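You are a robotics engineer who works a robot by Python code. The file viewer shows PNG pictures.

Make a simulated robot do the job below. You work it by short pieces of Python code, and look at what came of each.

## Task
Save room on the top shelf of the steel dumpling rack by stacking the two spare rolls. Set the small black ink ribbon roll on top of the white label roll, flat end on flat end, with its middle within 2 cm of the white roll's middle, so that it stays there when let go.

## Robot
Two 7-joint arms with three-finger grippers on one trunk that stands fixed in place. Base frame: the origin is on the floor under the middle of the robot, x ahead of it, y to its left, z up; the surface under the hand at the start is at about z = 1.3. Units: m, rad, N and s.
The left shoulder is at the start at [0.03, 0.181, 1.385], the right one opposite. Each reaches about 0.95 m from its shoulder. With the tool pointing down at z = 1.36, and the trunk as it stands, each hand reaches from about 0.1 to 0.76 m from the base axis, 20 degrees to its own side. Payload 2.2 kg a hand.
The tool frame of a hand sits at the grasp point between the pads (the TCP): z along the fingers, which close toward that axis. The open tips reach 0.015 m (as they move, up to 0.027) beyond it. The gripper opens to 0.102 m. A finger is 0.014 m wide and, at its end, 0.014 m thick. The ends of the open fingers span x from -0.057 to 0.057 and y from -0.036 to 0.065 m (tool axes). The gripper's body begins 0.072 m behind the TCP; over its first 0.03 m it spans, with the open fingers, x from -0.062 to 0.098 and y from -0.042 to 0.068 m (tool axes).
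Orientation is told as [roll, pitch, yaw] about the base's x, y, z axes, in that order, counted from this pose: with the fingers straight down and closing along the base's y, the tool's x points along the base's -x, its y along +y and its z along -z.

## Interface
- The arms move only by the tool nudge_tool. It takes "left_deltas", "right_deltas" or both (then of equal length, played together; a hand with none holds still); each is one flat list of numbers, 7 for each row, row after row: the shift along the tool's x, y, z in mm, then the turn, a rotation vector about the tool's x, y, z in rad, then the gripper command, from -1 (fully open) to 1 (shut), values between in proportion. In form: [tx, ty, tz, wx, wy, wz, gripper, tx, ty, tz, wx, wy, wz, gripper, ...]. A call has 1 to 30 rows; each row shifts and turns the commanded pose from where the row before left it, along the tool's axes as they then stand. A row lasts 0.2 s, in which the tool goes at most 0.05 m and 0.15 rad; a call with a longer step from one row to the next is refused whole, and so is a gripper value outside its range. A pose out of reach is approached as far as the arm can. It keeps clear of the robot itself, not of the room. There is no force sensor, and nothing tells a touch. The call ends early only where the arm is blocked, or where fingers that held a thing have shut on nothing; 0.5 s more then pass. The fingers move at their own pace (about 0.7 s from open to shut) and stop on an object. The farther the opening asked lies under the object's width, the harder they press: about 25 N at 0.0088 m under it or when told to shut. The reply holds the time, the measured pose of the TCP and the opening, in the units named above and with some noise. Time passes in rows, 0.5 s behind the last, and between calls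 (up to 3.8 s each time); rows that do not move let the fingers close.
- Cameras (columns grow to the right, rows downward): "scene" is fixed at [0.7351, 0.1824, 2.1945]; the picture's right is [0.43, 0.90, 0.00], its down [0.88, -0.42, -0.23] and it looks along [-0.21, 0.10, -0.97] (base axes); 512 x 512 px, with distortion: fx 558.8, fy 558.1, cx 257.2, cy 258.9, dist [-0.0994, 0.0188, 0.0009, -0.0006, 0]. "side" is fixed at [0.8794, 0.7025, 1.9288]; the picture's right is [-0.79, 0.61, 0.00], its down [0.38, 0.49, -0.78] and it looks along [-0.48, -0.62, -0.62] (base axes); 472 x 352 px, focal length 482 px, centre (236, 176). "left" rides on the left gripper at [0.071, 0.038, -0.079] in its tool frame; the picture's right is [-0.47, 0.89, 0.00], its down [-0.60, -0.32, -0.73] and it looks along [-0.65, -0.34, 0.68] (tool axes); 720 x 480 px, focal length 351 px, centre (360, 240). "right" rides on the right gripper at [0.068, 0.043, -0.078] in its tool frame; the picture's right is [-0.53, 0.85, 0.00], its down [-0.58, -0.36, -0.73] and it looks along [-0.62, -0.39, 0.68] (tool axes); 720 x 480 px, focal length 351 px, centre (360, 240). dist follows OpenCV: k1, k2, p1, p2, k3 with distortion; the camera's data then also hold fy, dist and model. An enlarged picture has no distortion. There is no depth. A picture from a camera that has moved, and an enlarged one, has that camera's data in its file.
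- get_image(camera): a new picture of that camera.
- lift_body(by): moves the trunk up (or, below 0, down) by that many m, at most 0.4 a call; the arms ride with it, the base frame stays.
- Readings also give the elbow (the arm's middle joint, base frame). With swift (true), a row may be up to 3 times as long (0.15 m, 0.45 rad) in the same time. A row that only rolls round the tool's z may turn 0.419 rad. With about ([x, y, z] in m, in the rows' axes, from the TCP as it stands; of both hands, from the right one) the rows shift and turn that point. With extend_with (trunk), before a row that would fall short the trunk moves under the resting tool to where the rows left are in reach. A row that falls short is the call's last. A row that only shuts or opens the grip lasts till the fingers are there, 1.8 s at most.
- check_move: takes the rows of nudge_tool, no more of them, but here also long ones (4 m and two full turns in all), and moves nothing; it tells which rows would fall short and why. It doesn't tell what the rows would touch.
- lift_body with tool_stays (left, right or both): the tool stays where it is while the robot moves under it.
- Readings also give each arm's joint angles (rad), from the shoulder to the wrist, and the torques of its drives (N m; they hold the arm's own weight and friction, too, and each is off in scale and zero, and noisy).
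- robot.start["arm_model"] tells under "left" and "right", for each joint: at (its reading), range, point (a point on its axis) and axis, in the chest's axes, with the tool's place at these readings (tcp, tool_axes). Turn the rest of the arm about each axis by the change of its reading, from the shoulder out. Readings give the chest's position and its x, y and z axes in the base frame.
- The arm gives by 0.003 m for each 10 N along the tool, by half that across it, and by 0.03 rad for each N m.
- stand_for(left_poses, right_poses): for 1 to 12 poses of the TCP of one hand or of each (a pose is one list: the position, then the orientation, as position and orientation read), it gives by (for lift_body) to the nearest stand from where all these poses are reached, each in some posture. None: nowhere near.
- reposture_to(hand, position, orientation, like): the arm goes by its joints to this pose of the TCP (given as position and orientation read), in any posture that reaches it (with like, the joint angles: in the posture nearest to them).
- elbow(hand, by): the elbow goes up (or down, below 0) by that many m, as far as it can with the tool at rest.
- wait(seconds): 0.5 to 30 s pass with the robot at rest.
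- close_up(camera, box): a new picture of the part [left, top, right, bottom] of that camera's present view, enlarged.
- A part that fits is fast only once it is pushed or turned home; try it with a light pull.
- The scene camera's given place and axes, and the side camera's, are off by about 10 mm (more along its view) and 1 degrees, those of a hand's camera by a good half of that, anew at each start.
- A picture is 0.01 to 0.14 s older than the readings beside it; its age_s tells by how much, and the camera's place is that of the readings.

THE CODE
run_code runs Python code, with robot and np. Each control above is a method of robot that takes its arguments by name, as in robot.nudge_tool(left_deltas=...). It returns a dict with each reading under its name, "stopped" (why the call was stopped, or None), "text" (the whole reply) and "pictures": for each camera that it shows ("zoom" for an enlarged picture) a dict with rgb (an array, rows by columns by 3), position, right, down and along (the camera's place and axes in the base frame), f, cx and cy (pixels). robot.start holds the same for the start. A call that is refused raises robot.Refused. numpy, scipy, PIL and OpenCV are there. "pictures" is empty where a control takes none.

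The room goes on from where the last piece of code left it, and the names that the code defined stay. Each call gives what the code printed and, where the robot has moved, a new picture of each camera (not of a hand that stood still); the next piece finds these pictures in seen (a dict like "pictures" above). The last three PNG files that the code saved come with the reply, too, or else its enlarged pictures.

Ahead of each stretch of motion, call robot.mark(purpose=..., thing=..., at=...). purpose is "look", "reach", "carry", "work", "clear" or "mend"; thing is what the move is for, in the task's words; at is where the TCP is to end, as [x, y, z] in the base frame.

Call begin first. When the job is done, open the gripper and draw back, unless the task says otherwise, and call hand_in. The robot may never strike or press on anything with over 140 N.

Request:
begin()

```text
The code runs in /workdir/runs/start0.
clock: 0.0
left_position: [0.483, 0.4724, 1.5327]
left_orientation: [-0.001, -0.001, -0.001]
left_opening: 0.0997
left_joint angles: [0.307, 0.368, -0.188, 1.194, -0.332, 1.651, -0.354]
left_joint torques: [-4.58, -16.05, -12.57, -6.35, -0.4, -0.01, -0.02]
left_elbow: [0.1599, 0.3421, 1.7018]
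right_position: [0.491, -0.0644, 1.5886]
right_orientation: [0.0, 0.004, -0.002]
right_opening: 0.0995
right_joint angles: [-0.513, 0.464, -0.152, 1.265, -0.307, 1.731, 0.489]
right_joint torques: [-7.38, -16.29, -12.49, -7.02, 0.05, -0.13, -0.26]
right_elbow: [0.1888, -0.2134, 1.7289]
trunk travel left (down, up): [-0.47, 0.07]
chest position: [0.0047, 0.0026, 1.384]
chest axes: [[1.0, 0.0, -0.0029], [0.0, 1.0, -0.0012], [0.0029, 0.0012, 1.0]]
at 0 s; pictures: scene, right, left, side
```

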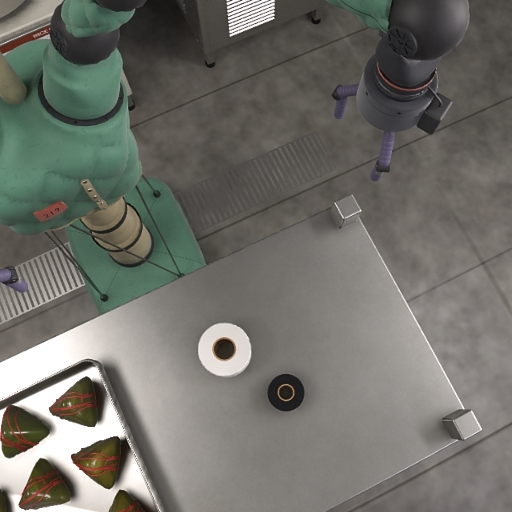

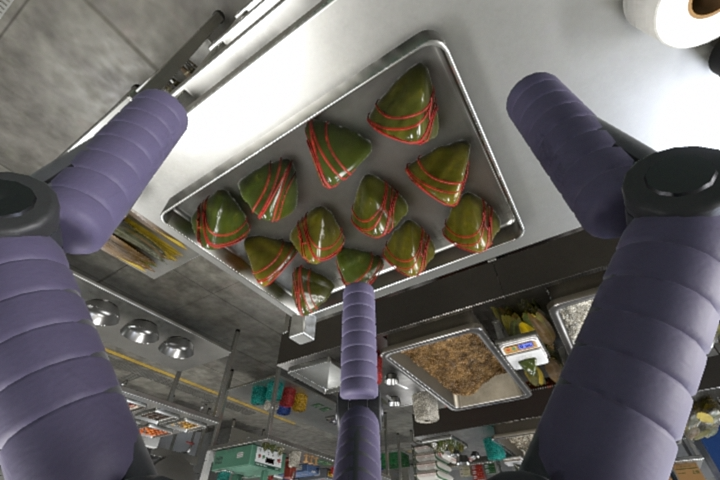

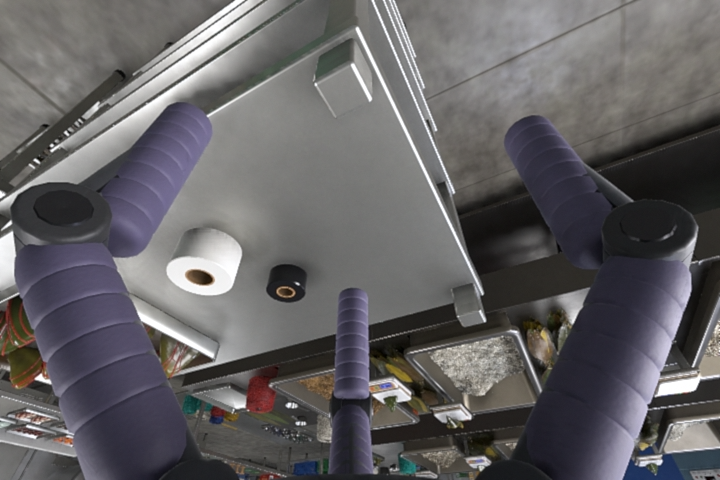

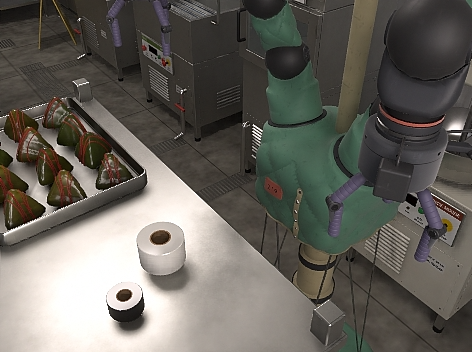

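```python
from PIL import Image
print(robot.start.keys())
for k,v in robot.start['pictures'].items():
    print(k,{a:b for a,b in v.items() if a!='rgb'})
print(robot.start['arm_model'])
Z={}
for cam,box in [('scene',[185,305,321,425]),('side',[85,205,215,335]),('left',[150,205,330,325])]:
    r=robot.close_up(camera=cam,box=box)
    Z[cam]=r['pictures']['zoom']
    print(cam,Z[cam]['rgb'].shape,{a:b for a,b in Z[cam].items() if a!='rgb'})
    Image.fromarray(Z[cam]['rgb']).save(f'z_{cam}.png')
```

```text
dict_keys(['stopped', 'text', 'clock', 'left_position', 'left_orientation', 'left_opening', 'left_joint angles', 'left_joint torques', 'left_elbow', 'right_position', 'right_orientation', 'right_opening', 'right_joint angles', 'right_joint torques', 'right_elbow', 'trunk travel left (down, up)', 'chest position', 'chest axes', 'pictures', 'arm_model'])
scene {'position': array([0.7351, 0.1824, 2.1945]), 'right': array([0.4344, 0.9007, 0.    ]), 'down': array([ 0.8762, -0.4226, -0.2318]), 'along': array([-0.2088,  0.1007, -0.9728]), 'f': 558.8, 'cx': 257.2, 'cy': 258.9, 'fy': 558.1, 'dist': array([-0.0994,  0.0188,  0.0009, -0.0006,  0.    ]), 'model': 'radial', 'age_s': 0.098}
right {'position': array([ 0.4214, -0.0214,  1.6699]), 'right': array([ 0.5345,  0.8452, -0.0013]), 'down': array([ 0.5786, -0.3646,  0.7295]), 'along': array([ 0.6162, -0.3907, -0.6839]), 'f': 351.3, 'cx': 360.0, 'cy': 240.0, 'age_s': 0.023}
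left {'position': array([0.4114, 0.5098, 1.6115]), 'right': array([ 0.4663,  0.8846, -0.0018]), 'down': array([ 0.6033, -0.3165,  0.732 ]), 'along': array([ 0.647 , -0.3423, -0.6813]), 'f': 351.3, 'cx': 360.0, 'cy': 240.0, 'age_s': 0.019}
side {'position': array([0.8794, 0.7025, 1.9288]), 'right': array([-0.7944,  0.6074,  0.    ]), 'down': array([ 0.3773,  0.4934, -0.7837]), 'along': array([-0.4761, -0.6226, -0.6211]), 'f': 481.8, 'cx': 236.0, 'cy': 176.0, 'age_s': 0.099}
{'left': {'at': [0.30718, 0.36826, -0.1878, 1.19433, -0.33214, 1.65038, -0.35395], 'range': [[-2.25147, 2.25147], [-1.46608, 2.05949], [-0.45379, 1.65806], [0.03491, 2.56563], [-2.86234, 2.86234], [-2.00713, 2.00713], [-3.00197, 3.00197]], 'point': [[0.0265, 0.1223, -0.1558], [0.026, 0.1795, 0.0016], [0.0898, 0.2584, 0.159], [0.157, 0.3391, 0.3185], [0.2532, 0.388, 0.3637], [0.4729, 0.4691, 0.3835], [0.4733, 0.4691, 0.3135]], 'axis': [[-0.0027, 0.3417, 0.9398], [-0.3014, 0.8958, -0.3266], [-0.3014, 0.8958, -0.3266], [-0.3014, 0.8958, -0.3266], [-0.9347, -0.3452, -0.0844], [-0.3463, 0.9381, -0.0018], [-0.0053, -0.0001, 1.0]], 'slides': [False, False, False, False, False, False, False], 'tcp': [0.4741, 0.4691, 0.155], 'tool_axes': [[-1.0, 0.0003, -0.0053], [0.0003, 1.0, 0.0001], [0.0053, 0.0001, -1.0]]}, 'right': {'at': [-0.51348, 0.46478, -0.15237, 1.26536, -0.30788, 1.73154, 0.48904], 'range': [[-2.25147, 2.25147], [-1.46608, 2.05949], [-0.45379, 1.65806], [0.03491, 2.56563], [-2.86234, 2.86234], [-2.00713, 2.00713], [-3.00197, 3.00197]], 'point': [[0.0265, -0.1253, -0.1561], [0.026, -0.183, 0.0012], [0.0986, -0.2018, 0.1727], [0.1798, -0.2159, 0.3451], [0.2762, -0.1776, 0.3991], [0.4808, -0.0686, 0.4378], [0.4811, -0.0685, 0.3678]], 'axis': [[0.0027, 0.3441, -0.939], [-0.4921, 0.8179, 0.2983], [-0.4921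, 0.8179, 0.2983], [-0.4921, 0.8179, 0.2983], [0.8706, 0.4636, 0.165], [-0.47, 0.8827, -0.0007], [0.0047, 0.0017, -1.0]], 'slides': [False, False, False, False, False, False, False], 'tcp': [0.4818, -0.0682, 0.2093], 'tool_axes': [[-1.0, -0.0001, -0.0047], [-0.0001, 1.0, 0.0017], [0.0047, 0.0017, -1.0]]}}
scene (512, 512, 3) {'position': array([0.7351, 0.1824, 2.1945]), 'right': array([0.4344, 0.9007, 0.    ]), 'down': array([ 0.8762, -0.4226, -0.2318]), 'along': array([-0.2088,  0.1007, -0.9728]), 'f': 2083.0, 'cx': 271.6, 'cy': -143.1, 'age_s': 0.098}
side (352, 472, 3) {'position': array([0.8794, 0.7025, 1.9288]), 'right': array([-0.7944,  0.6074,  0.    ]), 'down': array([ 0.3773,  0.4934, -0.7837]), 'along': array([-0.4761, -0.6226, -0.6211]), 'f': 1304.6, 'cx': 468.9, 'cy': -78.5, 'age_s': 0.099}
left (480, 720, 3) {'position': array([0.4114, 0.5098, 1.6115]), 'right': array([ 0.4663,  0.8846, -0.0018]), 'down': array([ 0.6033, -0.3165,  0.732 ]), 'along': array([ 0.647 , -0.3423, -0.6813]), 'f': 1405.3, 'cx': 840.0, 'cy': 140.0, 'age_s': 0.019}
at 0 s; pictures: z_scene.png, z_side.png, z_left.png
```

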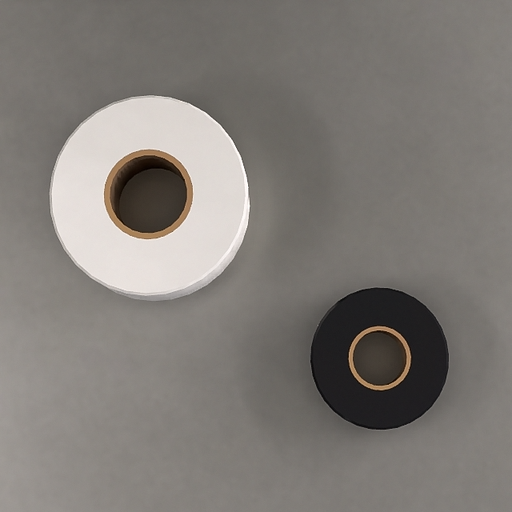

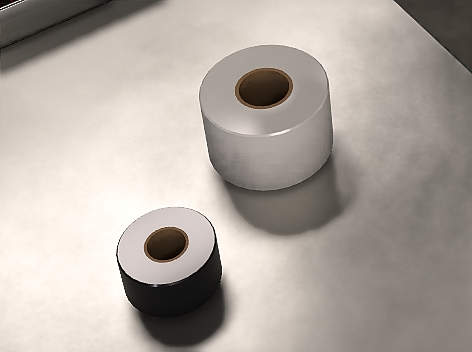

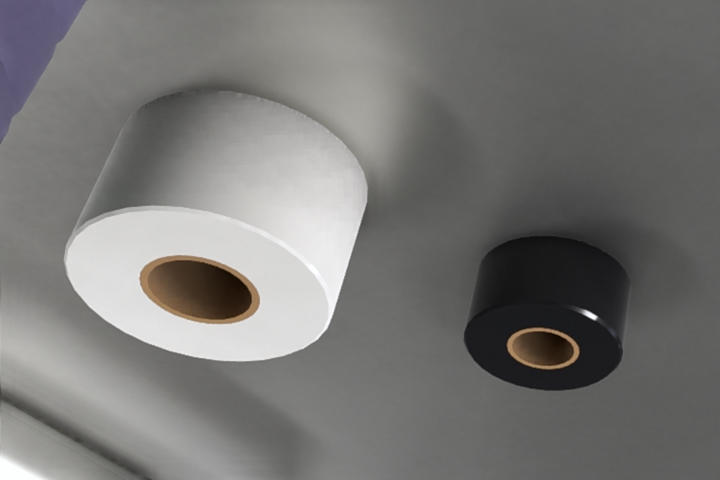

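```python
import cv2
from scipy.spatial.transform import Rotation as Rot
def ray(c,u,v):
    d=c['right']*(u-c['cx'])/c['f']+c['down']*(v-c['cy'])/c['f']+c['along']
    return np.array(c['position']),d/np.linalg.norm(d)
def proj(c,P):
    d=np.atleast_2d(P)-c['position']
    z=d@c['along']
    return np.stack([c['cx']+c['f']*(d@c['right'])/z,c['cy']+c['f']*(d@c['down'])/z],1)
def tri(rays):
    A=np.zeros((3,3));b=np.zeros(3)
    for p,d in rays:
        M=np.eye(3)-np.outer(d,d);A+=M;b+=M@p
    X=np.linalg.solve(A,b)
    return X,[np.linalg.norm(np.cross(X-p,d)) for p,d in rays]
def onz(c,u,v,z):
    p,d=ray(c,u,v);return p+d*(z-p[2])/d[2]
W={'scene':(148.5,194),'side':(264,88.5),'left':(199.5,289)}
B={'scene':(379.7,358),'side':(166.5,244.5),'left':(543,348.5)}
for n,o in (('W',W),('B',B)):
    print(n,tri([ray(Z[k],*o[k]) for k in o]))
    for a,b in (('scene','side'),('scene','left'),('side','left')):
        print('  ',a,b,tri([ray(Z[k],*o[k]) for k in (a,b)]))
r=robot.close_up(camera='right',box=[600,0,720,80])
Z['right']=r['pictures']['zoom']
Image.fromarray(Z['right']['rgb']).save('z_right.png')
```

```text
W (array([0.6413534 , 0.16403028, 1.33943683]), [np.float64(0.015263357507538301), np.float64(0.010123427668385577), np.float64(0.007444872903008193)])
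   scene side (array([0.64575099, 0.16897024, 1.34468432]), [np.float64(0.012098082433962572), np.float64(0.012098082433962678)])
   scene left (array([0.64796976, 0.15868262, 1.33435611]), [np.float64(0.010093998623603504), np.float64(0.010093998623603315)])
   side left (array([0.632117  , 0.16752883, 1.34333025]), [np.float64(0.002683434996812604), np.float64(0.0026834349968127)])
B (array([0.74133512, 0.22012631, 1.31975693]), [np.float64(0.014669066112375265), np.float64(0.010789316478748747), np.float64(0.0061948771072909995)])
   scene side (array([0.74421514, 0.22476231, 1.32635112]), [np.float64(0.012170318200527233), np.float64(0.012170318200527575)])
   scene left (array([0.75014153, 0.21541387, 1.31337932]), [np.float64(0.00859961942057628), np.float64(0.008599619420576495)])
   side left (array([0.73123166, 0.22307802, 1.3233003 ]), [np.float64(0.002454951793074577), np.float64(0.0024549517930749117)])
at 0 s; pictures: z_right.png
```

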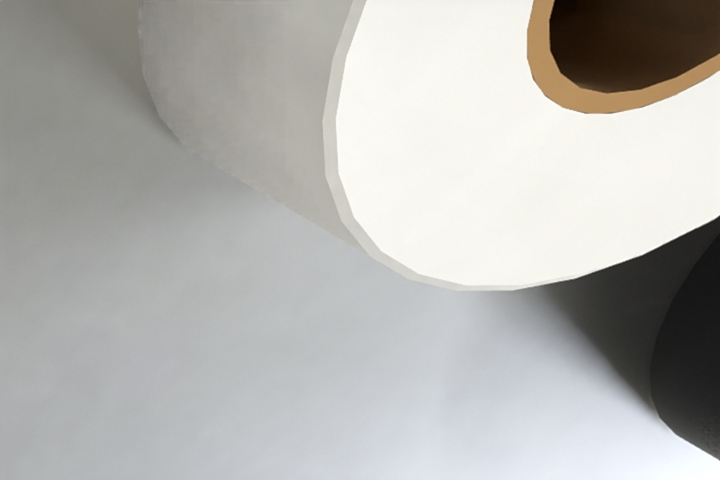

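```python
for P in ([0.735,0.222,1.42],[0.735,0.222,1.32],[0.745,0.222,1.32],[0.635,0.166,1.37]):
    print(P,robot.stand_for(left_poses=[P+[0,0,0]])['text'])
R0=np.diag([-1.,1,-1])
def Rtool(o): return Rot.from_euler('xyz',o).as_matrix()@R0
p0=np.array(robot.start['left_position']);Rt=Rtool(robot.start['left_orientation'])
rows=[]
pp=p0
for P in ([0.735,0.222,1.42],[0.735,0.222,1.32],[0.735,0.222,1.40],[0.635,0.166,1.40],[0.635,0.166,1.37]):
    d=Rt.T@(np.array(P)-pp)*1000;pp=np.array(P)
    rows+=list(d)+[0,0,0,-1]
print(robot.check_move(left_deltas=[float(x) for x in rows])['text'])
# sizes from left and side views
for cam,zW,zB in (('left',1.343,1.323),):
    c=Z[cam]
    cw=onz(c,*W[cam],zW);cb=onz(c,*B[cam],zB)
    print(cw,cb)
    print([np.linalg.norm(onz(c,*p,zW)-cw) for p in ((65,258),(240,360),(332,315),(160,208))])
    print([np.linalg.norm(onz(c,*p,zB)-cb) for p in ((464,338),(553,390),(623,352),(540,304))])
def draw(c,cyls,name):
    im=c['rgb'].copy()
    t=np.linspace(0,2*np.pi,60)
    for (x,y,z0,z1,r) in cyls:
        for z in (z0,z1):
            for u,v in proj(c,np.stack([x+r*np.cos(t),y+r*np.sin(t),0*t+z],1)):
                cv2.circle(im,(int(round(u)),int(round(v))),1,(255,0,0),-1)
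    Image.fromarray(im).save(name)
draw(Z['left'],[(cw[0],cw[1],1.293,1.343,0.040),(cb[0],cb[1],1.293,1.323,0.0275)],'o.png')
```

```text
[0.735, 0.222, 1.42] by: None
[0.735, 0.222, 1.32] by: None
[0.745, 0.222, 1.32] by: None
[0.635, 0.166, 1.37] by: 0.0
left hand would fall short: row 1, 2, 3 (row 1: the arm is stretched; short by 0.053 m and 0.0 rad; another posture of the arm reaches the last pose; with extend_with the robot looks for a place from which the rows are in reach)
[0.63339023 0.16283979 1.343     ] [0.73299149 0.21933559 1.323     ]
[np.float64(0.03956386522552129), np.float64(0.03970529183121248), np.float64(0.040771070934511405), np.float64(0.03977744457380844)]
[np.float64(0.0278409046380706), np.float64(0.027017000303490937), np.float64(0.028540758873406707), np.float64(0.02697460922976491)]
at 0 s; pictures: scene, side, o.png
```

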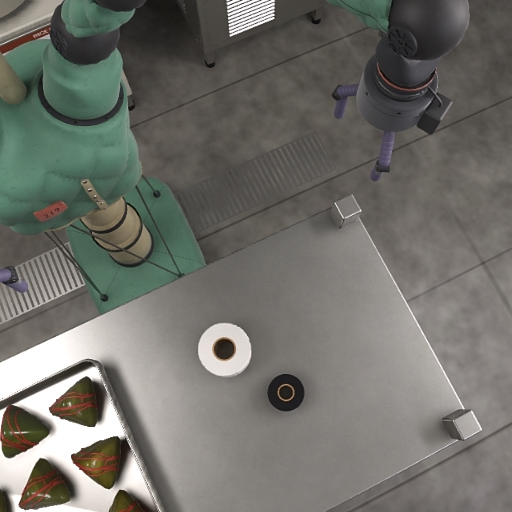

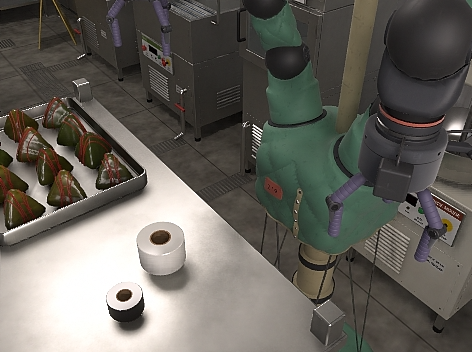

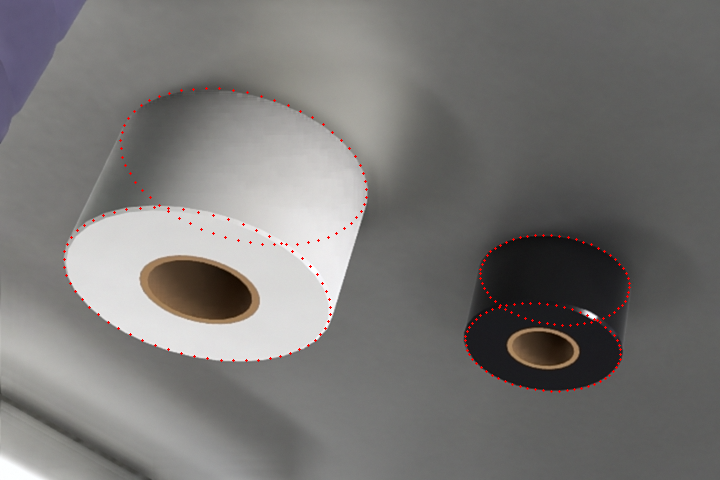

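```python
for P in ([0.733,0.22,1.325],[0.733,0.22,1.36],[0.72,0.22,1.39],[0.70,0.22,1.41],[0.634,0.164,1.375],[0.634,0.164,1.45]):
    print(P,[(a,robot.stand_for(left_poses=[P+[0,-float(np.radians(a)),0]])['text']) for a in (0,3,5,8,10,12,15,20)])
M=robot.start['arm_model']['left']
def fk(q,chest=np.array(robot.start['chest position']),axes=np.array(robot.start['chest axes'])):
    R=np.eye(3);t=np.zeros(3);pts=[]
    for i in range(7):
        a=np.array(M['axis'][i]);p=np.array(M['point'][i])
        pts.append(R@p+t)
        Ri=Rot.from_rotvec(a/np.linalg.norm(a)*(q[i]-M['at'][i])).as_matrix()
        t=R@(p-Ri@p)+t;R=R@Ri
    A=axes.T
    return A@(R@np.array(M['tcp'])+t)+chest,A@R@np.array(M['tool_axes']).T,[A@p+chest for p in pts]
print(fk(M['at']))
```

```text
[0.733, 0.22, 1.325] [(0, 'by: None'), (3, 'by: None'), (5, 'by: None'), (8, 'by: None'), (10, 'by: 0.0'), (12, 'by: 0.0'), (15, 'by: 0.0'), (20, 'by: 0.0')]
[0.733, 0.22, 1.36] [(0, 'by: None'), (3, 'by: None'), (5, 'by: None'), (8, 'by: None'), (10, 'by: None'), (12, 'by: 0.0'), (15, 'by: 0.0'), (20, 'by: 0.0')]
[0.72, 0.22, 1.39] [(0, 'by: None'), (3, 'by: None'), (5, 'by: None'), (8, 'by: None'), (10, 'by: None'), (12, 'by: 0.0'), (15, 'by: 0.0'), (20, 'by: 0.0')]
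[0.7, 0.22, 1.41] [(0, 'by: None'), (3, 'by: None'), (5, 'by: None'), (8, 'by: 0.0'), (10, 'by: 0.0'), (12, 'by: 0.0'), (15, 'by: 0.0'), (20, 'by: 0.0')]
[0.634, 0.164, 1.375] [(0, 'by: 0.0'), (3, 'by: 0.0'), (5, 'by: 0.0'), (8, 'by: 0.0'), (10, 'by: 0.0'), (12, 'by: 0.0'), (15, 'by: 0.0'), (20, 'by: 0.0')]
[0.634, 0.164, 1.45] [(0, 'by: 0.0'), (3, 'by: 0.0'), (5, 'by: 0.0'), (8, 'by: 0.0'), (10, 'by: 0.0'), (12, 'by: 0.0'), (15, 'by: 0.0'), (20, 'by: 0.0')]
(array([0.4792495 , 0.471886  , 1.53706219]), array([[-1.00001537e+00,  3.00290000e-04,  2.40000000e-03],
       [ 2.93640000e-04,  1.00000012e+00, -1.10000000e-03],
       [-2.40036000e-03, -1.10087000e-03, -1.00001549e+00]]), [array([0.03074818, 0.12471304, 1.22797639]), array([0.03070464, 0.18210192, 1.3853092 ]), array([0.0949611, 0.2611908, 1.5424295]), array([0.16262365, 0.3420822 , 1.70163778]), array([0.25895473, 0.39103644, 1.74650012]), array([0.47871215, 0.4721602 , 1.76556567]), array([0.47890915, 0.4720762 , 1.69556451])])
at 0 s; pictures: scene, side
```

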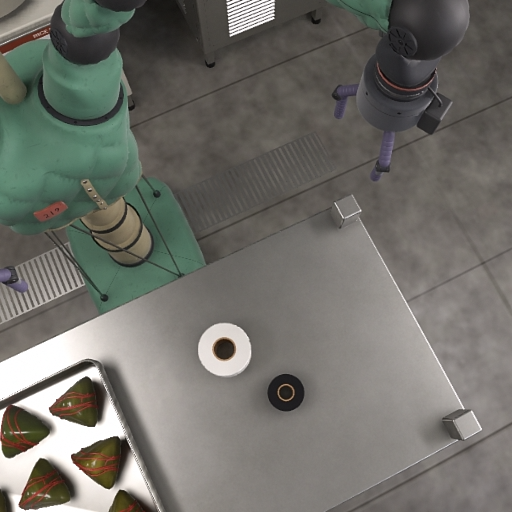

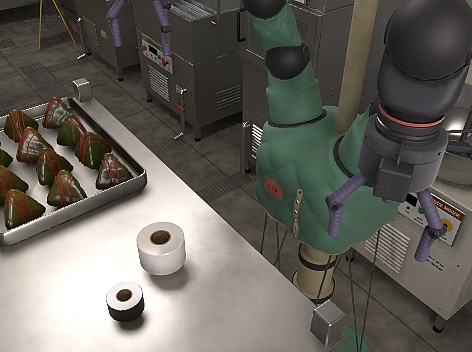

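```python
from scipy.optimize import least_squares
rng=np.array(M['range'])
def ik(P,R,lift=0,q0=None,m=0.05):
    ch=np.array(robot.start['chest position'])+[0,0,lift]
    def f(q):
        p,Rr,_=fk(q,ch)
        return np.r_[(p-P),0.5*Rot.from_matrix(Rr@R.T).as_rotvec()]
    s=least_squares(f,M['at'] if q0 is None else q0,bounds=(rng[:,0]+m,rng[:,1]-m))
    return s.x,np.linalg.norm(s.fun)
for lift in (0,0.07):
    for P in ([0.733,0.22,1.322],[0.727,0.22,1.36],[0.70,0.21,1.40]):
        out=[]
        for a in (0,3,5,8,10,12):
            q,e=ik(np.array(P),Rtool([0,-np.radians(a),0]),lift)
            out.append((a,round(e,4)))
        print(lift,P,out,q.round(2))
def rows_for(poses,p=None,R=None,g=-1):
    p=p0 if p is None else p;R=Rt if R is None else R
    rows=[]
    for P,o in poses:
        Rn=Rtool(o)
        rows+=list(R.T@(np.array(P)-p)*1000)+list(Rot.from_matrix(R.T@Rn).as_rotvec())+[g]
        p=np.array(P);R=Rn
    return [float(x) for x in rows]
for a in (0,3,5,7,8,10):
    o=[0,-np.radians(a),0]
    print(a,robot.check_move(left_deltas=rows_for([([0.65,0.28,1.42],o),([0.733,0.22,1.322],o),([0.727,0.22,1.36],o)]))['text'])
```

```text
0 [0.733, 0.22, 1.322] [(0, np.float64(0.0)), (3, np.float64(0.0021)), (5, np.float64(0.0)), (8, np.float64(0.0)), (10, np.float64(0.0)), (12, np.float64(0.0))] [-0.03  0.87  0.    0.95 -0.39  1.14  0.12]
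0 [0.727, 0.22, 1.36] [(0, np.float64(0.0056)), (3, np.float64(0.0028)), (5, np.float64(0.0)), (8, np.float64(0.0)), (10, np.float64(0.0)), (12, np.float64(0.0))] [-0.05  1.03 -0.39  1.11 -0.38  1.21  0.12]
0 [0.7, 0.21, 1.4] [(0, np.float64(0.0)), (3, np.float64(0.0)), (5, np.float64(0.0)), (8, np.float64(0.0)), (10, np.float64(0.0)), (12, np.float64(0.0))] [-0.09  0.93 -0.4   1.21 -0.38  1.23  0.15]
0.07 [0.733, 0.22, 1.322] [(0, np.float64(0.0)), (3, np.float64(0.0)), (5, np.float64(0.0)), (8, np.float64(0.0)), (10, np.float64(0.0)), (12, np.float64(0.0))] [ 0.01  0.74  0.45  0.69 -0.39  1.06  0.12]
0.07 [0.727, 0.22, 1.36] [(0, np.float64(0.0)), (3, np.float64(0.0)), (5, np.float64(0.0)), (8, np.float64(0.0)), (10, np.float64(0.0)), (12, np.float64(0.0))] [-0.01  0.87 -0.01  1.05 -0.4   1.05  0.15]
0.07 [0.7, 0.21, 1.4] [(0, np.float64(0.0)), (3, np.float64(0.0)), (5, np.float64(0.0)), (8, np.float64(0.0)), (10, np.float64(0.0)), (12, np.float64(0.0))] [-0.05  0.78 -0.06  1.19 -0.41  1.06  0.18]
0 every row is in reach
3 every row is in reach
5 every row is in reach
7 every row is in reach
8 every row is in reach
10 every row is in reach
at 0 s; pictures: scene, side
```

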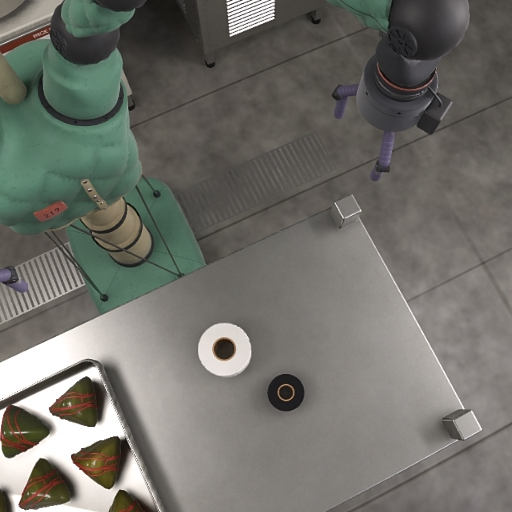

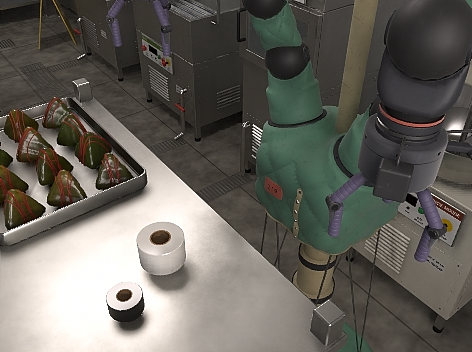

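```python
for a in (0,3,5):
    o=[0,-np.radians(a),0]
    for x in (0.733,0.742):
        print(a,x,robot.check_move(left_deltas=rows_for([([0.70,0.245,1.40],o),([x-0.003,0.22,1.36],o),([x,0.22,1.322],o),([x,0.22,1.36],o),([x-0.02,0.21,1.395],o),([0.634,0.164,1.395],o)]))['text'])
r=robot.close_up(camera='side',box=[310,150,472,280]);Image.fromarray(r['pictures']['zoom']['rgb']).save('g_side.png');Gs=r['pictures']['zoom']
r=robot.close_up(camera='scene',box=[320,60,460,200]);Image.fromarray(r['pictures']['zoom']['rgb']).save('g_scene.png');Gc=r['pictures']['zoom']
```

```text
0 0.733 left hand would fall short: row 2, 4 (row 2: the arm is stretched; short by 0.01 m and 0.0 rad; another posture of the arm reaches the last pose; with extend_with the robot looks for a place from which the rows are in reach)
0 0.742 left hand would fall short: row 2, 3, 4, 5 (row 2: the arm is stretched; short by 0.029 m and 0.0 rad; another posture of the arm reaches the last pose; with extend_with the robot looks for a place from which the rows are in reach)
3 0.733 every row is in reach
3 0.742 every row is in reach
5 0.733 every row is in reach
5 0.742 every row is in reach
at 0 s; pictures: scene, side, g_side.png, g_scene.png
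```

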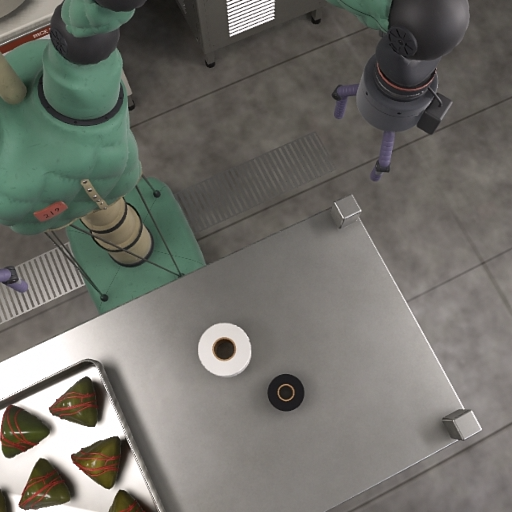

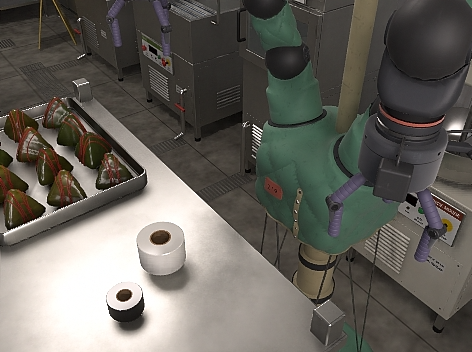

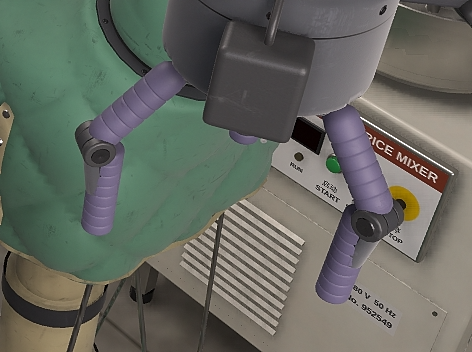

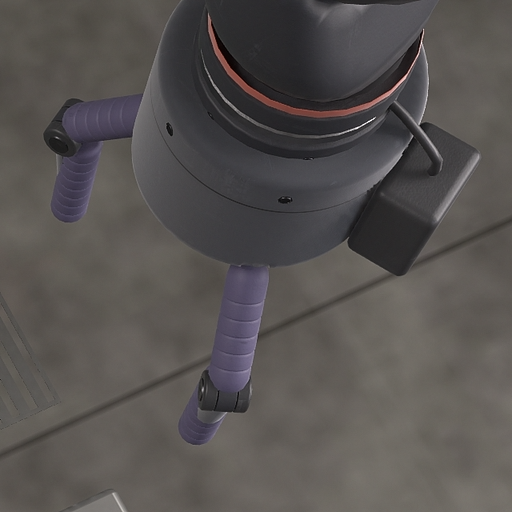

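```python
from scipy.spatial.transform import Slerp
from scipy.interpolate import CubicSpline, PchipInterpolator
cmd={'p':p0.copy(),'R':Rt.copy()}
def path_rows(pts,o,n,g,rot_from=0.0):
    P=np.array([cmd['p']]+[np.array(x) for x in pts])
    s=np.r_[0,np.cumsum(np.linalg.norm(np.diff(P,axis=0),axis=1))];s/=s[-1]
    sp=PchipInterpolator(s,P)
    sl=Slerp([0,1],Rot.from_matrix([cmd['R'],Rtool(o)]))
    t=np.arange(1,n+1)/n;u=3*t**2-2*t**3
    p=cmd['p'];R=cmd['R'];rows=[];tr=[]
    for ui in u:
        pn=sp(ui);Rn=sl(float(np.clip((ui-rot_from)/(1-rot_from),0,1))).as_matrix()
        rows+=list(R.T@(pn-p)*1000)+list(Rot.from_matrix(R.T@Rn).as_rotvec())+[g]
        p=pn;R=Rn;tr.append(pn)
    return [float(x) for x in rows],p,R,np.array(tr)
def go(pts,o,n,g,rot_from=0.0):
    rows,p,R,tr=path_rows(pts,o,n,g,rot_from)
    c=robot.check_move(left_deltas=rows)['text']
    if 'every row is in reach' not in c:
        print('NOT MOVED',c);return None
    r=robot.nudge_tool(left_deltas=rows)
    cmd['p']=p;cmd['R']=R
    print(r['text'])
    return r
og=list((Rot.from_euler('y',-np.radians(3))*Rot.from_euler('z',-np.radians(30))).as_euler('xyz'))
print(og)
pre=[0.722,0.228,1.378]
robot.mark(purpose='reach',thing='small black ink ribbon roll',at=pre)
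r1=go([[0.64,0.31,1.45],pre],og,13,-1)
```

```text
[np.float64(0.02619789453149471), np.float64(-0.045339800193320956), np.float64(-0.5241928149700016)]
clock: 3.9
left_position: [0.72, 0.2274, 1.3807]
left_orientation: [0.021, -0.041, -0.522]
left_opening: 0.0997
left_joint angles: [-0.052, 1.023, -0.129, 0.658, -0.351, 1.555, -0.478]
left_joint torques: [-9.05, -24.83, -15.77, -7.01, -0.4, -0.1, 0.09]
left_elbow: [0.3616, 0.2272, 1.5647]
right_position: [0.491, -0.0646, 1.5893]
right_orientation: [-0.001, 0.004, -0.002]
right_opening: 0.0995
right_joint angles: [-0.517, 0.463, -0.152, 1.269, -0.309, 1.731, 0.492]
right_joint torques: [-7.07, -16.34, -12.47, -7.13, 0.08, -0.19, -0.25]
right_elbow: [0.182, -0.2147, 1.7278]
left joints allow a turn about the tool's z of: [2.443, -3.491]
trunk travel left (down, up): [-0.47, 0.07]
chest position: [0.0042, 0.0003, 1.3844]
chest axes: [[1.0, 0.0, -0.0036], [0.0, 1.0, -0.0004], [0.0036, 0.0004, 1.0]]
at 4 s; pictures: scene, left, side
```

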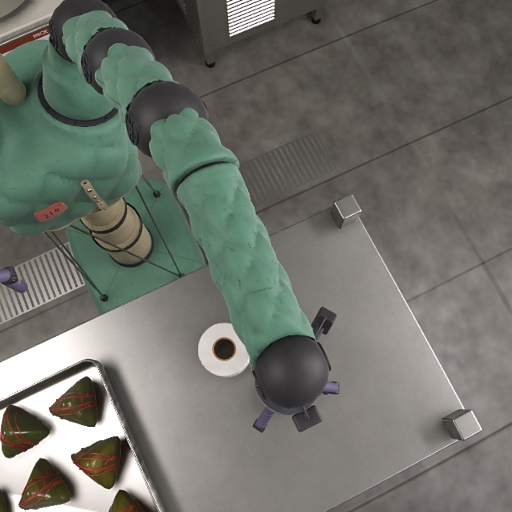

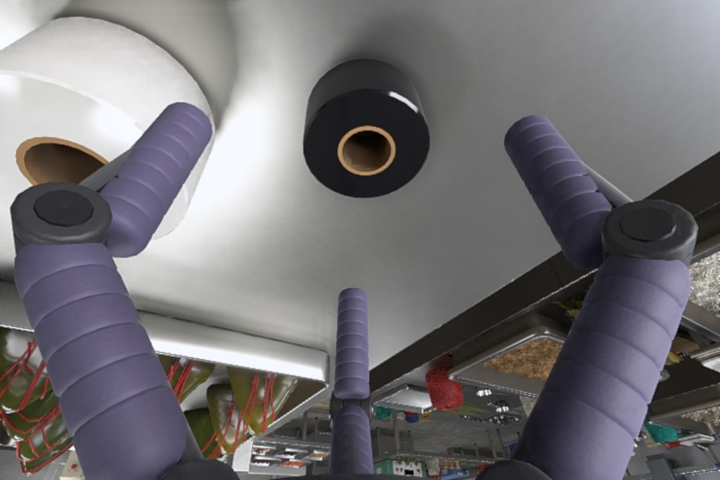

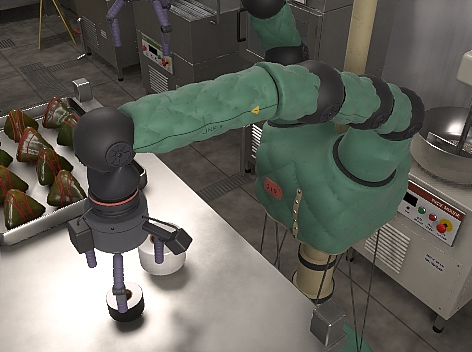

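```python
L1=seen['left'];S1=seen['side']
print({a:b for a,b in L1.items() if a!='rgb'})
draw(L1,[(cw[0],cw[1],1.293,1.343,0.040),(cb[0],cb[1],1.293,1.323,0.0275)],'o.png')
print(tri([ray(L1,366.5,150.5),ray(Z['left'],*B['left'])]))
r=robot.close_up(camera='left',box=[245,48,485,208]);ZB1=r['pictures']['zoom'];Image.fromarray(ZB1['rgb']).save('zb.png')
print(r['text'])
print({a:b for a,b in ZB1.items() if a!='rgb'})
r=robot.close_up(camera='side',box=[60,220,210,332]);ZS1=r['pictures']['zoom'];Image.fromarray(ZS1['rgb']).save('zs.png')
```

```text
{'position': array([0.6734, 0.2945, 1.4576]), 'right': array([0.8424, 0.5373, 0.0396]), 'down': array([ 0.3313, -0.5745,  0.7485]), 'along': array([ 0.4249, -0.6174, -0.662 ]), 'f': 351.3, 'cx': 360.0, 'cy': 240.0, 'age_s': 0.026}
(array([0.72762379, 0.22423058, 1.32782523]), [np.float64(3.595222521691338e-05), np.float64(3.59522252168926e-05)])
3.00 times; it has an f, cx and cy of its own
{'position': array([0.6734, 0.2945, 1.4576]), 'right': array([0.8424, 0.5373, 0.0396]), 'down': array([ 0.3313, -0.5745,  0.7485]), 'along': array([ 0.4249, -0.6174, -0.662 ]), 'f': 1054.0, 'cx': 345.0, 'cy': 576.0, 'age_s': 0.026}
at 4 s; pictures: o.png, zb.png, zs.png
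```

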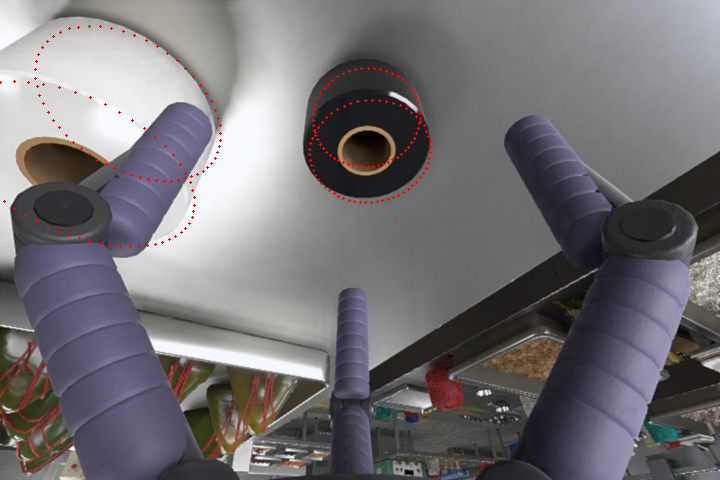

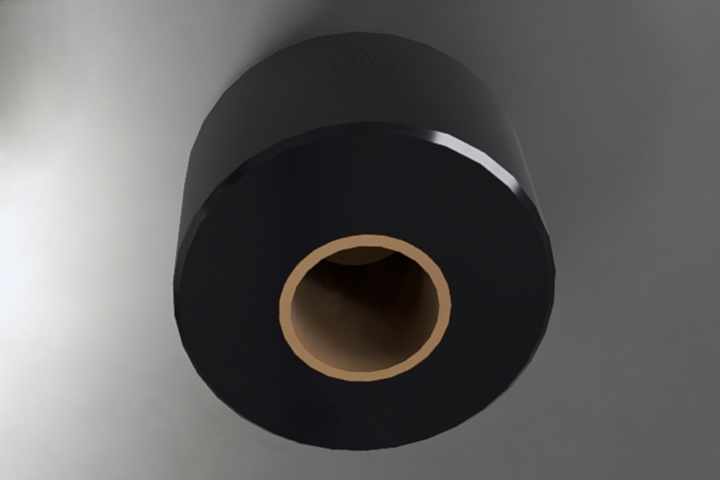

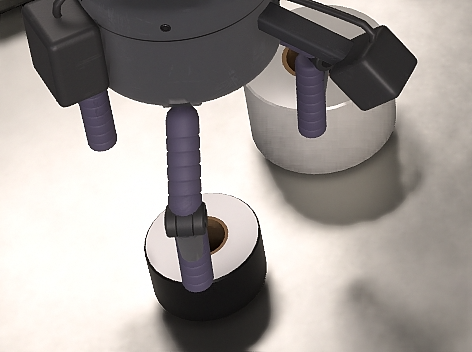

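```python
def core_pts(c,box,step=6,filt=None):
    im=c['rgb'].astype(int)
    m=((im[...,0]-im[...,2])>32).astype(np.uint8)
    mm=np.zeros_like(m);l,t,r_,b=box;mm[t:b,l:r_]=m[t:b,l:r_]
    cs,_=cv2.findContours(mm,cv2.RETR_EXTERNAL,cv2.CHAIN_APPROX_NONE)
    cn=max(cs,key=cv2.contourArea)[:,0,:].astype(float)+0.5
    ce=cn.mean(0);d=cn-ce;cn=cn+0.4*d/np.linalg.norm(d,axis=1)[:,None]
    if filt is not None: cn=cn[filt(cn)]
    idx=np.linspace(0,len(cn)-1,16).astype(int)
    return cn[idx]
obs=[]  # (camera key, cam, circle, pts, sigma px)
obs+=[('L0',Z['left'],'bc',core_pts(Z['left'],(495,315,595,380)),1.5),('L0',Z['left'],'wc',core_pts(Z['left'],(125,240,275,335)),1.5)]
obs+=[('L1',ZB1,'bc',core_pts(ZB1,(260,220,470,400)),1.5),('L1',L1,'wc',core_pts(L1,(5,125,120,190),filt=lambda p:(p[:,1]<141)|(p[:,0]<20)),2.5)]
obs+=[('scene',Z['scene'],'bc',core_pts(Z['scene'],(340,315,420,400)),1.5),('scene',Z['scene'],'wc',core_pts(Z['scene'],(95,140,205,250)),1.5)]
obs+=[('side',Z['side'],'bc',core_pts(Z['side'],(135,220,195,270)),2),('side',Z['side'],'wc',core_pts(Z['side'],(228,60,300,115)),2)]
obs+=[('L1',ZB1,'bt',np.array([(174,300),(190,365),(240,417),(360,450),(470,425),(530,360),(555,280),(360,122),(250,158)]),3),
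      ('L1',ZB1,'bb',np.array([(355,32),(290,46),(235,83),(430,47),(490,92)]),3),
      ('L1',L1,'wb',np.array([(75,16),(110,22),(150,41),(185,70)]),2),
      ('L0',Z['left'],'bb',np.array([(545,236),(500,245),(600,250)]),2),
      ('L0',Z['left'],'wb',np.array([(210,90),(160,97),(280,104),(340,138)]),2),
      ('L0',Z['left'],'wt',np.array([(65,258),(240,360),(332,315),(160,207)]),2),
      ('L0',Z['left'],'bt',np.array([(464,338),(553,390),(623,352),(540,304)]),2)]
def adj(c,d):
    A=np.stack([c['right'],c['down'],c['along']],1)
    A2=A@Rot.from_rotvec(d[3:]).as_matrix()
    return dict(c,position=c['position']+A@d[:3],right=A2[:,0],down=A2[:,1],along=A2[:,2])
def unpack(x):
    bx,by,bz,br,bc,wx,wy,wz,wr,wc,tz=x[:11]
    C={'bc':(bx,by,bz,bc),'bt':(bx,by,bz-0.0005,br),'bb':(bx,by,tz+0.0005,br),'wc':(wx,wy,wz,wc),'wt':(wx,wy,wz-0.0005,wr),'wb':(wx,wy,tz+0.0005,wr)}
    D={'L0':x[11:17]+x[29:35],'L1':x[11:17]+x[35:41],'scene':x[17:23],'side':x[23:29]}
    return C,D
sig=np.r_[[0.004]*3,[0.008]*3,[0.008,0.008,0.015],[0.014]*3,[0.008,0.008,0.015],[0.014]*3,[0.0007]*3,[0.002]*3,[0.0007]*3,[0.002]*3]
P1=np.array(r1['left_position']);R1=Rtool(r1['left_orientation'])
ft=lambda ang,z=0.009,r=0.0575:np.array([r*np.cos(np.radians(ang)),r*np.sin(np.radians(ang)),z])
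def res(x,usef=True):
    C,D=unpack(x);out=[]
    for k,c,ci,pts,s in obs:
        c2=adj(c,D[k]);cx,cy,cz,rr=C[ci]
        for u,v in pts:
            p=onz(c2,u,v,cz);d=p[:2]-[cx,cy];n=np.linalg.norm(d)
            out.append((n-rr)*c['f']/((p-c2['position'])@c2['along'])/s*0.8)
    if usef:
        c2=adj(L1,x[11:17])
        for ang,uv in ((-30,(186,127)),(90,(531,140)),(210,(352.5,299))):
            out+=list((proj(c2,P1+R1@ft(ang))[0]-uv)/4)
        c2=adj(ZS1,D['side'])
        for ang,uv in ((-30,(312,127)),(90,(198,279)),(210,(102,139))):
            out+=list((proj(c2,P1+R1@ft(ang))[0]-uv)/4)
        c2=adj(Gs,D['side'])
        for ang,uv in ((90,(333,288)),(210,(97,222))):
            out+=list((proj(c2,p0+Rt@ft(ang))[0]-uv)/5)
    return np.r_[out,x[11:]/sig]
x0=np.r_[0.728,0.224,1.327,0.027,0.012,0.63,0.167,1.347,0.04,0.018,1.297,np.zeros(30)]
for uf in (False,True):
    s=least_squares(res,x0,x_scale=0.001,kwargs={'usef':uf})
    sd=np.sqrt(np.diag(np.linalg.inv(s.jac.T@s.jac)))
    print(s.cost,s.x[:11].round(4),sd[:11].round(4),s.x[11:29].round(4))
X=s.x;print(s.fun[-46:-30].round(1))
```

```text
11.908870589172164 [0.731  0.223  1.3266 0.0278 0.0127 0.6331 0.1669 1.3467 0.0399 0.0179
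 1.2971] [0.0034 0.0031 0.0041 0.0003 0.0001 0.003  0.0029 0.004  0.0004 0.0002
 0.0041] [ 0.0024  0.0005  0.0009 -0.0008 -0.0028 -0.0013 -0.0037 -0.0075  0.0059
  0.017  -0.0058  0.0012  0.0001 -0.0011  0.003   0.0045 -0.0036 -0.0041]
13.78930422122204 [0.7274 0.2253 1.331  0.0277 0.0126 0.6299 0.1691 1.351  0.0397 0.0178
 1.3015] [0.0008 0.0011 0.0014 0.0002 0.0001 0.0008 0.0011 0.0014 0.0004 0.0001
 0.0015] [ 0.0009  0.001  -0.0041 -0.0005 -0.0007 -0.0026 -0.0036 -0.009   0.0048
  0.0205 -0.0056 -0.0007  0.003  -0.0038  0.0036  0.0052 -0.0031 -0.0059]
[ 0.2 -0.2  0.2 -0.1  0.2  0.2  0.1 -0.3  0.  -0.6  0.4  0.   0.   0.1
  0.2 -0.1]
at 4 s; pictures: none, as the robot has not moved
```

```python
def sync(r):
    cmd['p']=np.array(r['left_position'])
sync(r1)
G=[0.728,0.225,1.333]
robot.mark(purpose='reach',thing='small black ink ribbon roll',at=G)
r2=go([[0.7265,0.2255,1.355],G],og,6,-0.6)
```

```text
clock: 5.5
left_position: [0.7287, 0.2248, 1.333]
left_orientation: [0.02, -0.042, -0.522]
left_opening: 0.0801
left_joint angles: [-0.031, 1.035, -0.086, 0.698, -0.351, 1.459, -0.466]
left_joint torques: [-8.39, -25.79, -15.92, -7.3, -0.51, -0.08, 0.01]
left_elbow: [0.3624, 0.2305, 1.5528]
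right_position: [0.4914, -0.0647, 1.5891]
right_orientation: [-0.001, 0.004, -0.002]
right_opening: 0.0995
right_joint angles: [-0.517, 0.463, -0.152, 1.269, -0.309, 1.731, 0.492]
right_joint torques: [-7.01, -16.16, -12.23, -7.36, 0.02, -0.11, -0.25]
right_elbow: [0.182, -0.2147, 1.7278]
left joints allow a turn about the tool's z of: [2.443, -3.491]
trunk travel left (down, up): [-0.47, 0.07]
chest position: [0.0045, 0.0003, 1.3844]
chest axes: [[1.0, 0.0, -0.0039], [0.0, 1.0, -0.0004], [0.0039, 0.0004, 1.0]]
at 5 s; pictures: scene, left, side
```

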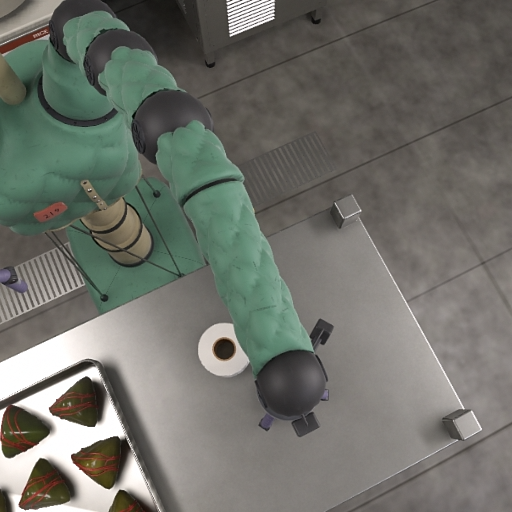

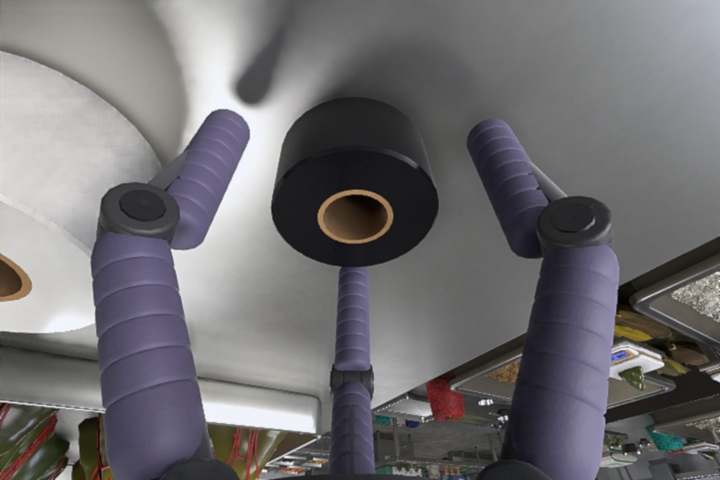

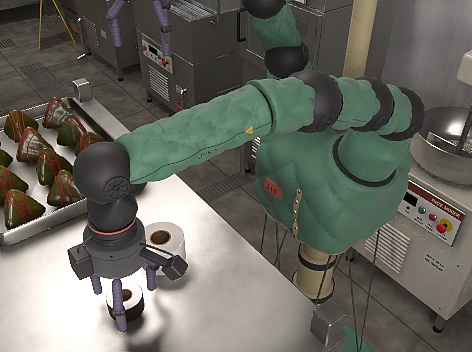

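```python
L2=seen['left']
draw(adj(L2,X[11:17]),[(X[5],X[6],X[10],X[7],X[8]),(X[0],X[1],X[10],X[2],X[3])],'o.png')
r3=robot.nudge_tool(left_deltas=[0,0,0,0,0,0,0.1])
print(r3['text'])
```

```text
clock: 6.2
left_position: [0.7285, 0.2246, 1.3325]
left_orientation: [0.02, -0.04, -0.521]
left_opening: 0.0532
left_joint angles: [-0.031, 1.037, -0.086, 0.698, -0.351, 1.459, -0.466]
left_joint torques: [-9.08, -24.52, -16.37, -6.89, -0.4, 0.14, -0.05]
left_elbow: [0.3624, 0.2305, 1.5528]
right_position: [0.4914, -0.0647, 1.5891]
right_orientation: [-0.001, 0.004, -0.002]
right_opening: 0.0995
right_joint angles: [-0.517, 0.463, -0.152, 1.269, -0.309, 1.731, 0.492]
right_joint torques: [-6.9, -16.31, -12.26, -7.16, 0.02, -0.17, -0.18]
right_elbow: [0.182, -0.2147, 1.7278]
left joints allow a turn about the tool's z of: [2.443, -3.491]
trunk travel left (down, up): [-0.47, 0.07]
chest position: [0.0045, 0.0003, 1.3844]
chest axes: [[1.0, 0.0, -0.0038], [0.0, 1.0, -0.0004], [0.0038, 0.0004, 1.0]]
at 6 s; pictures: scene, left, side, o.png
```

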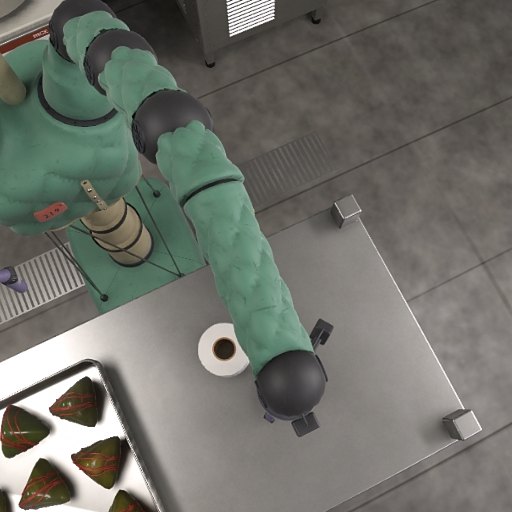

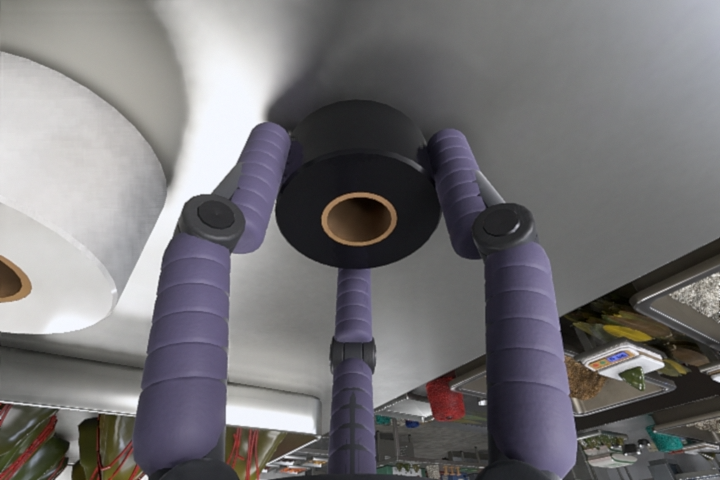

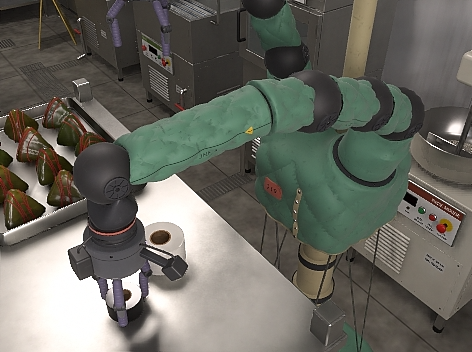

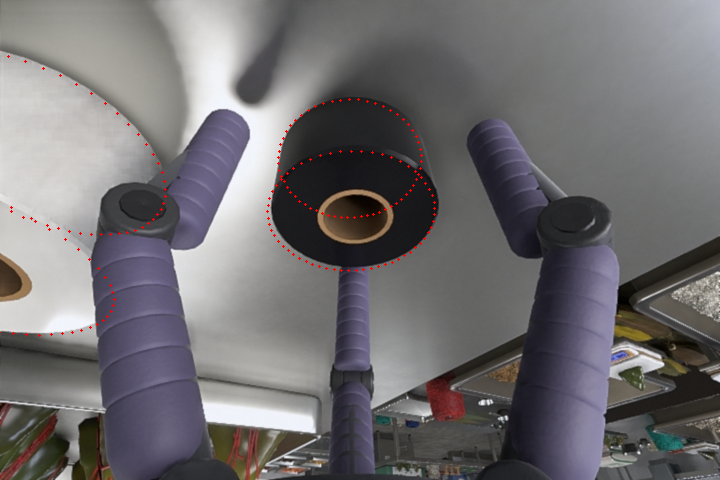

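```python
r=robot.close_up(camera='left',box=[210,85,510,285]);ZB3=r['pictures']['zoom'];Image.fromarray(ZB3['rgb']).save('zb.png')
def ring(c,box):
    im=cv2.GaussianBlur(c['rgb'].astype(np.float32),(0,0),0.8)
    m=((im[...,0]-im[...,2])>32).astype(np.uint8)
    mm=np.zeros_like(m);l,t,r_,b=box;mm[t:b,l:r_]=m[t:b,l:r_]
    cs,_=cv2.findContours(mm,cv2.RETR_EXTERNAL,cv2.CHAIN_APPROX_NONE)
    cn=max(cs,key=cv2.contourArea)[:,0,:].astype(float)+0.5
    d=cn-cn.mean(0);return cn+0.4*d/np.linalg.norm(d,axis=1)[:,None]
def fit_ring(c,pts,rr,guess):
    c=adj(c,X[11:17])
    D=np.array([ray(c,u,v)[1] for u,v in pts]);o=c['position']
    def f(x):
        n=np.array([x[3],x[4],1.]);n/=np.linalg.norm(n)
        t=((x[:3]-o)@n)/(D@n)
        return (np.linalg.norm(o+D*t[:,None]-x[:3],axis=1)-rr)/t*c['f']
    s=least_squares(f,np.r_[guess,0,0],x_scale=[.001]*3+[.01]*2)
    return s.x.round(4),np.std(s.fun)
print('before, far',fit_ring(ZB1,ring(ZB1,(260,220,470,400)),X[4],X[:3]))
print('before, near',fit_ring(L2,ring(L2,(300,175,410,260)),X[4],X[:3]))
print('held',fit_ring(ZB3,ring(ZB3,(240,230,480,410)),X[4],X[:3]))
print('tool axis',-Rtool(r3['left_orientation'])[:,2])
```

```text
before, far (array([ 0.728 ,  0.2251,  1.3299, -0.    ,  0.0064]), np.float64(0.31616812870596034))
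before, near (array([ 0.7278,  0.2272,  1.3315, -0.0033,  0.0103]), np.float64(0.34434415572173216))
held (array([ 0.7296,  0.2263,  1.3305, -0.002 ,  0.0079]), np.float64(0.3575772598896071))
tool axis [-0.04463098  0.00255534  0.99900027]
at 6 s; pictures: zb.png
```

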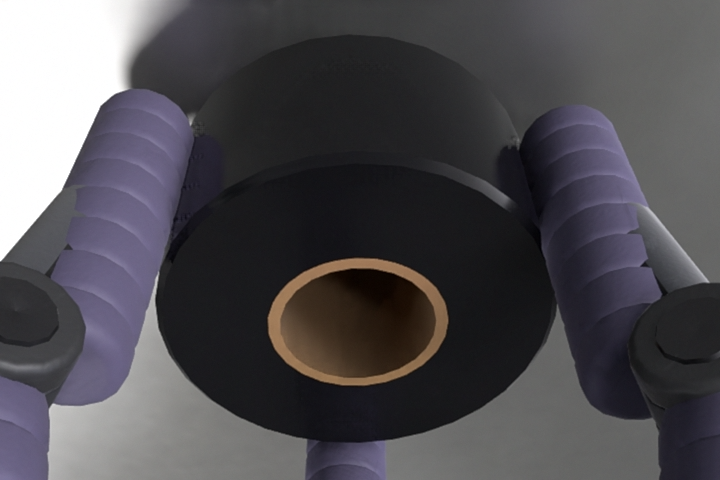

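```python
sync(r3)
robot.mark(purpose='carry',thing='small black ink ribbon roll',at=[0.630,0.168,1.382])
r4=go([[0.726,0.2235,1.365],[0.706,0.212,1.398],[0.668,0.19,1.406],[0.630,0.168,1.399]],og,10,0.1)
if r4:
    L4=robot.get_image(camera='left')['pictures']['left']
    draw(adj(L4,X[11:17]),[(X[5],X[6],X[10],X[7],X[8])],'o.png')
    r=robot.close_up(camera='left',box=[210,85,510,285]);ZB4=r['pictures']['zoom']
    print('held',fit_ring(ZB4,ring(ZB4,(240,230,480,410)),X[4],np.array(r4['left_position'])))
    r=robot.close_up(camera='side',box=[100,190,220,280]);ZS4=r['pictures']['zoom'];Image.fromarray(ZS4['rgb']).save('zs.png')
```

```text
clock: 8.7
left_position: [0.6295, 0.1677, 1.4002]
left_orientation: [0.023, -0.042, -0.521]
left_opening: 0.0532
left_joint angles: [-0.166, 0.595, 0.047, 1.201, -0.367, 1.321, -0.269]
left_joint torques: [-6.96, -19.71, -14.8, -7.2, -0.34, -0.14, -0.05]
left_elbow: [0.2744, 0.2395, 1.6616]
right_position: [0.4913, -0.0649, 1.5891]
right_orientation: [-0.001, 0.004, -0.002]
right_opening: 0.0995
right_joint angles: [-0.515, 0.464, -0.152, 1.267, -0.309, 1.733, 0.49]
right_joint torques: [-7.2, -16.29, -12.39, -6.67, -0.07, -0.21, -0.16]
right_elbow: [0.1865, -0.2159, 1.7275]
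left joints allow a turn about the tool's z of: [2.618, -3.142]
trunk travel left (down, up): [-0.47, 0.07]
chest position: [0.0038, 0.0001, 1.3844]
chest axes: [[1.0, 0.0, -0.0033], [0.0, 1.0, -0.0003], [0.0033, 0.0003, 1.0]]
held (array([ 6.3090e-01,  1.6740e-01,  1.3958e+00, -3.5000e-03,  7.0000e-04]), np.float64(0.3968833552928328))
at 9 s; pictures: scene, left, side, o.png, zs.png
```

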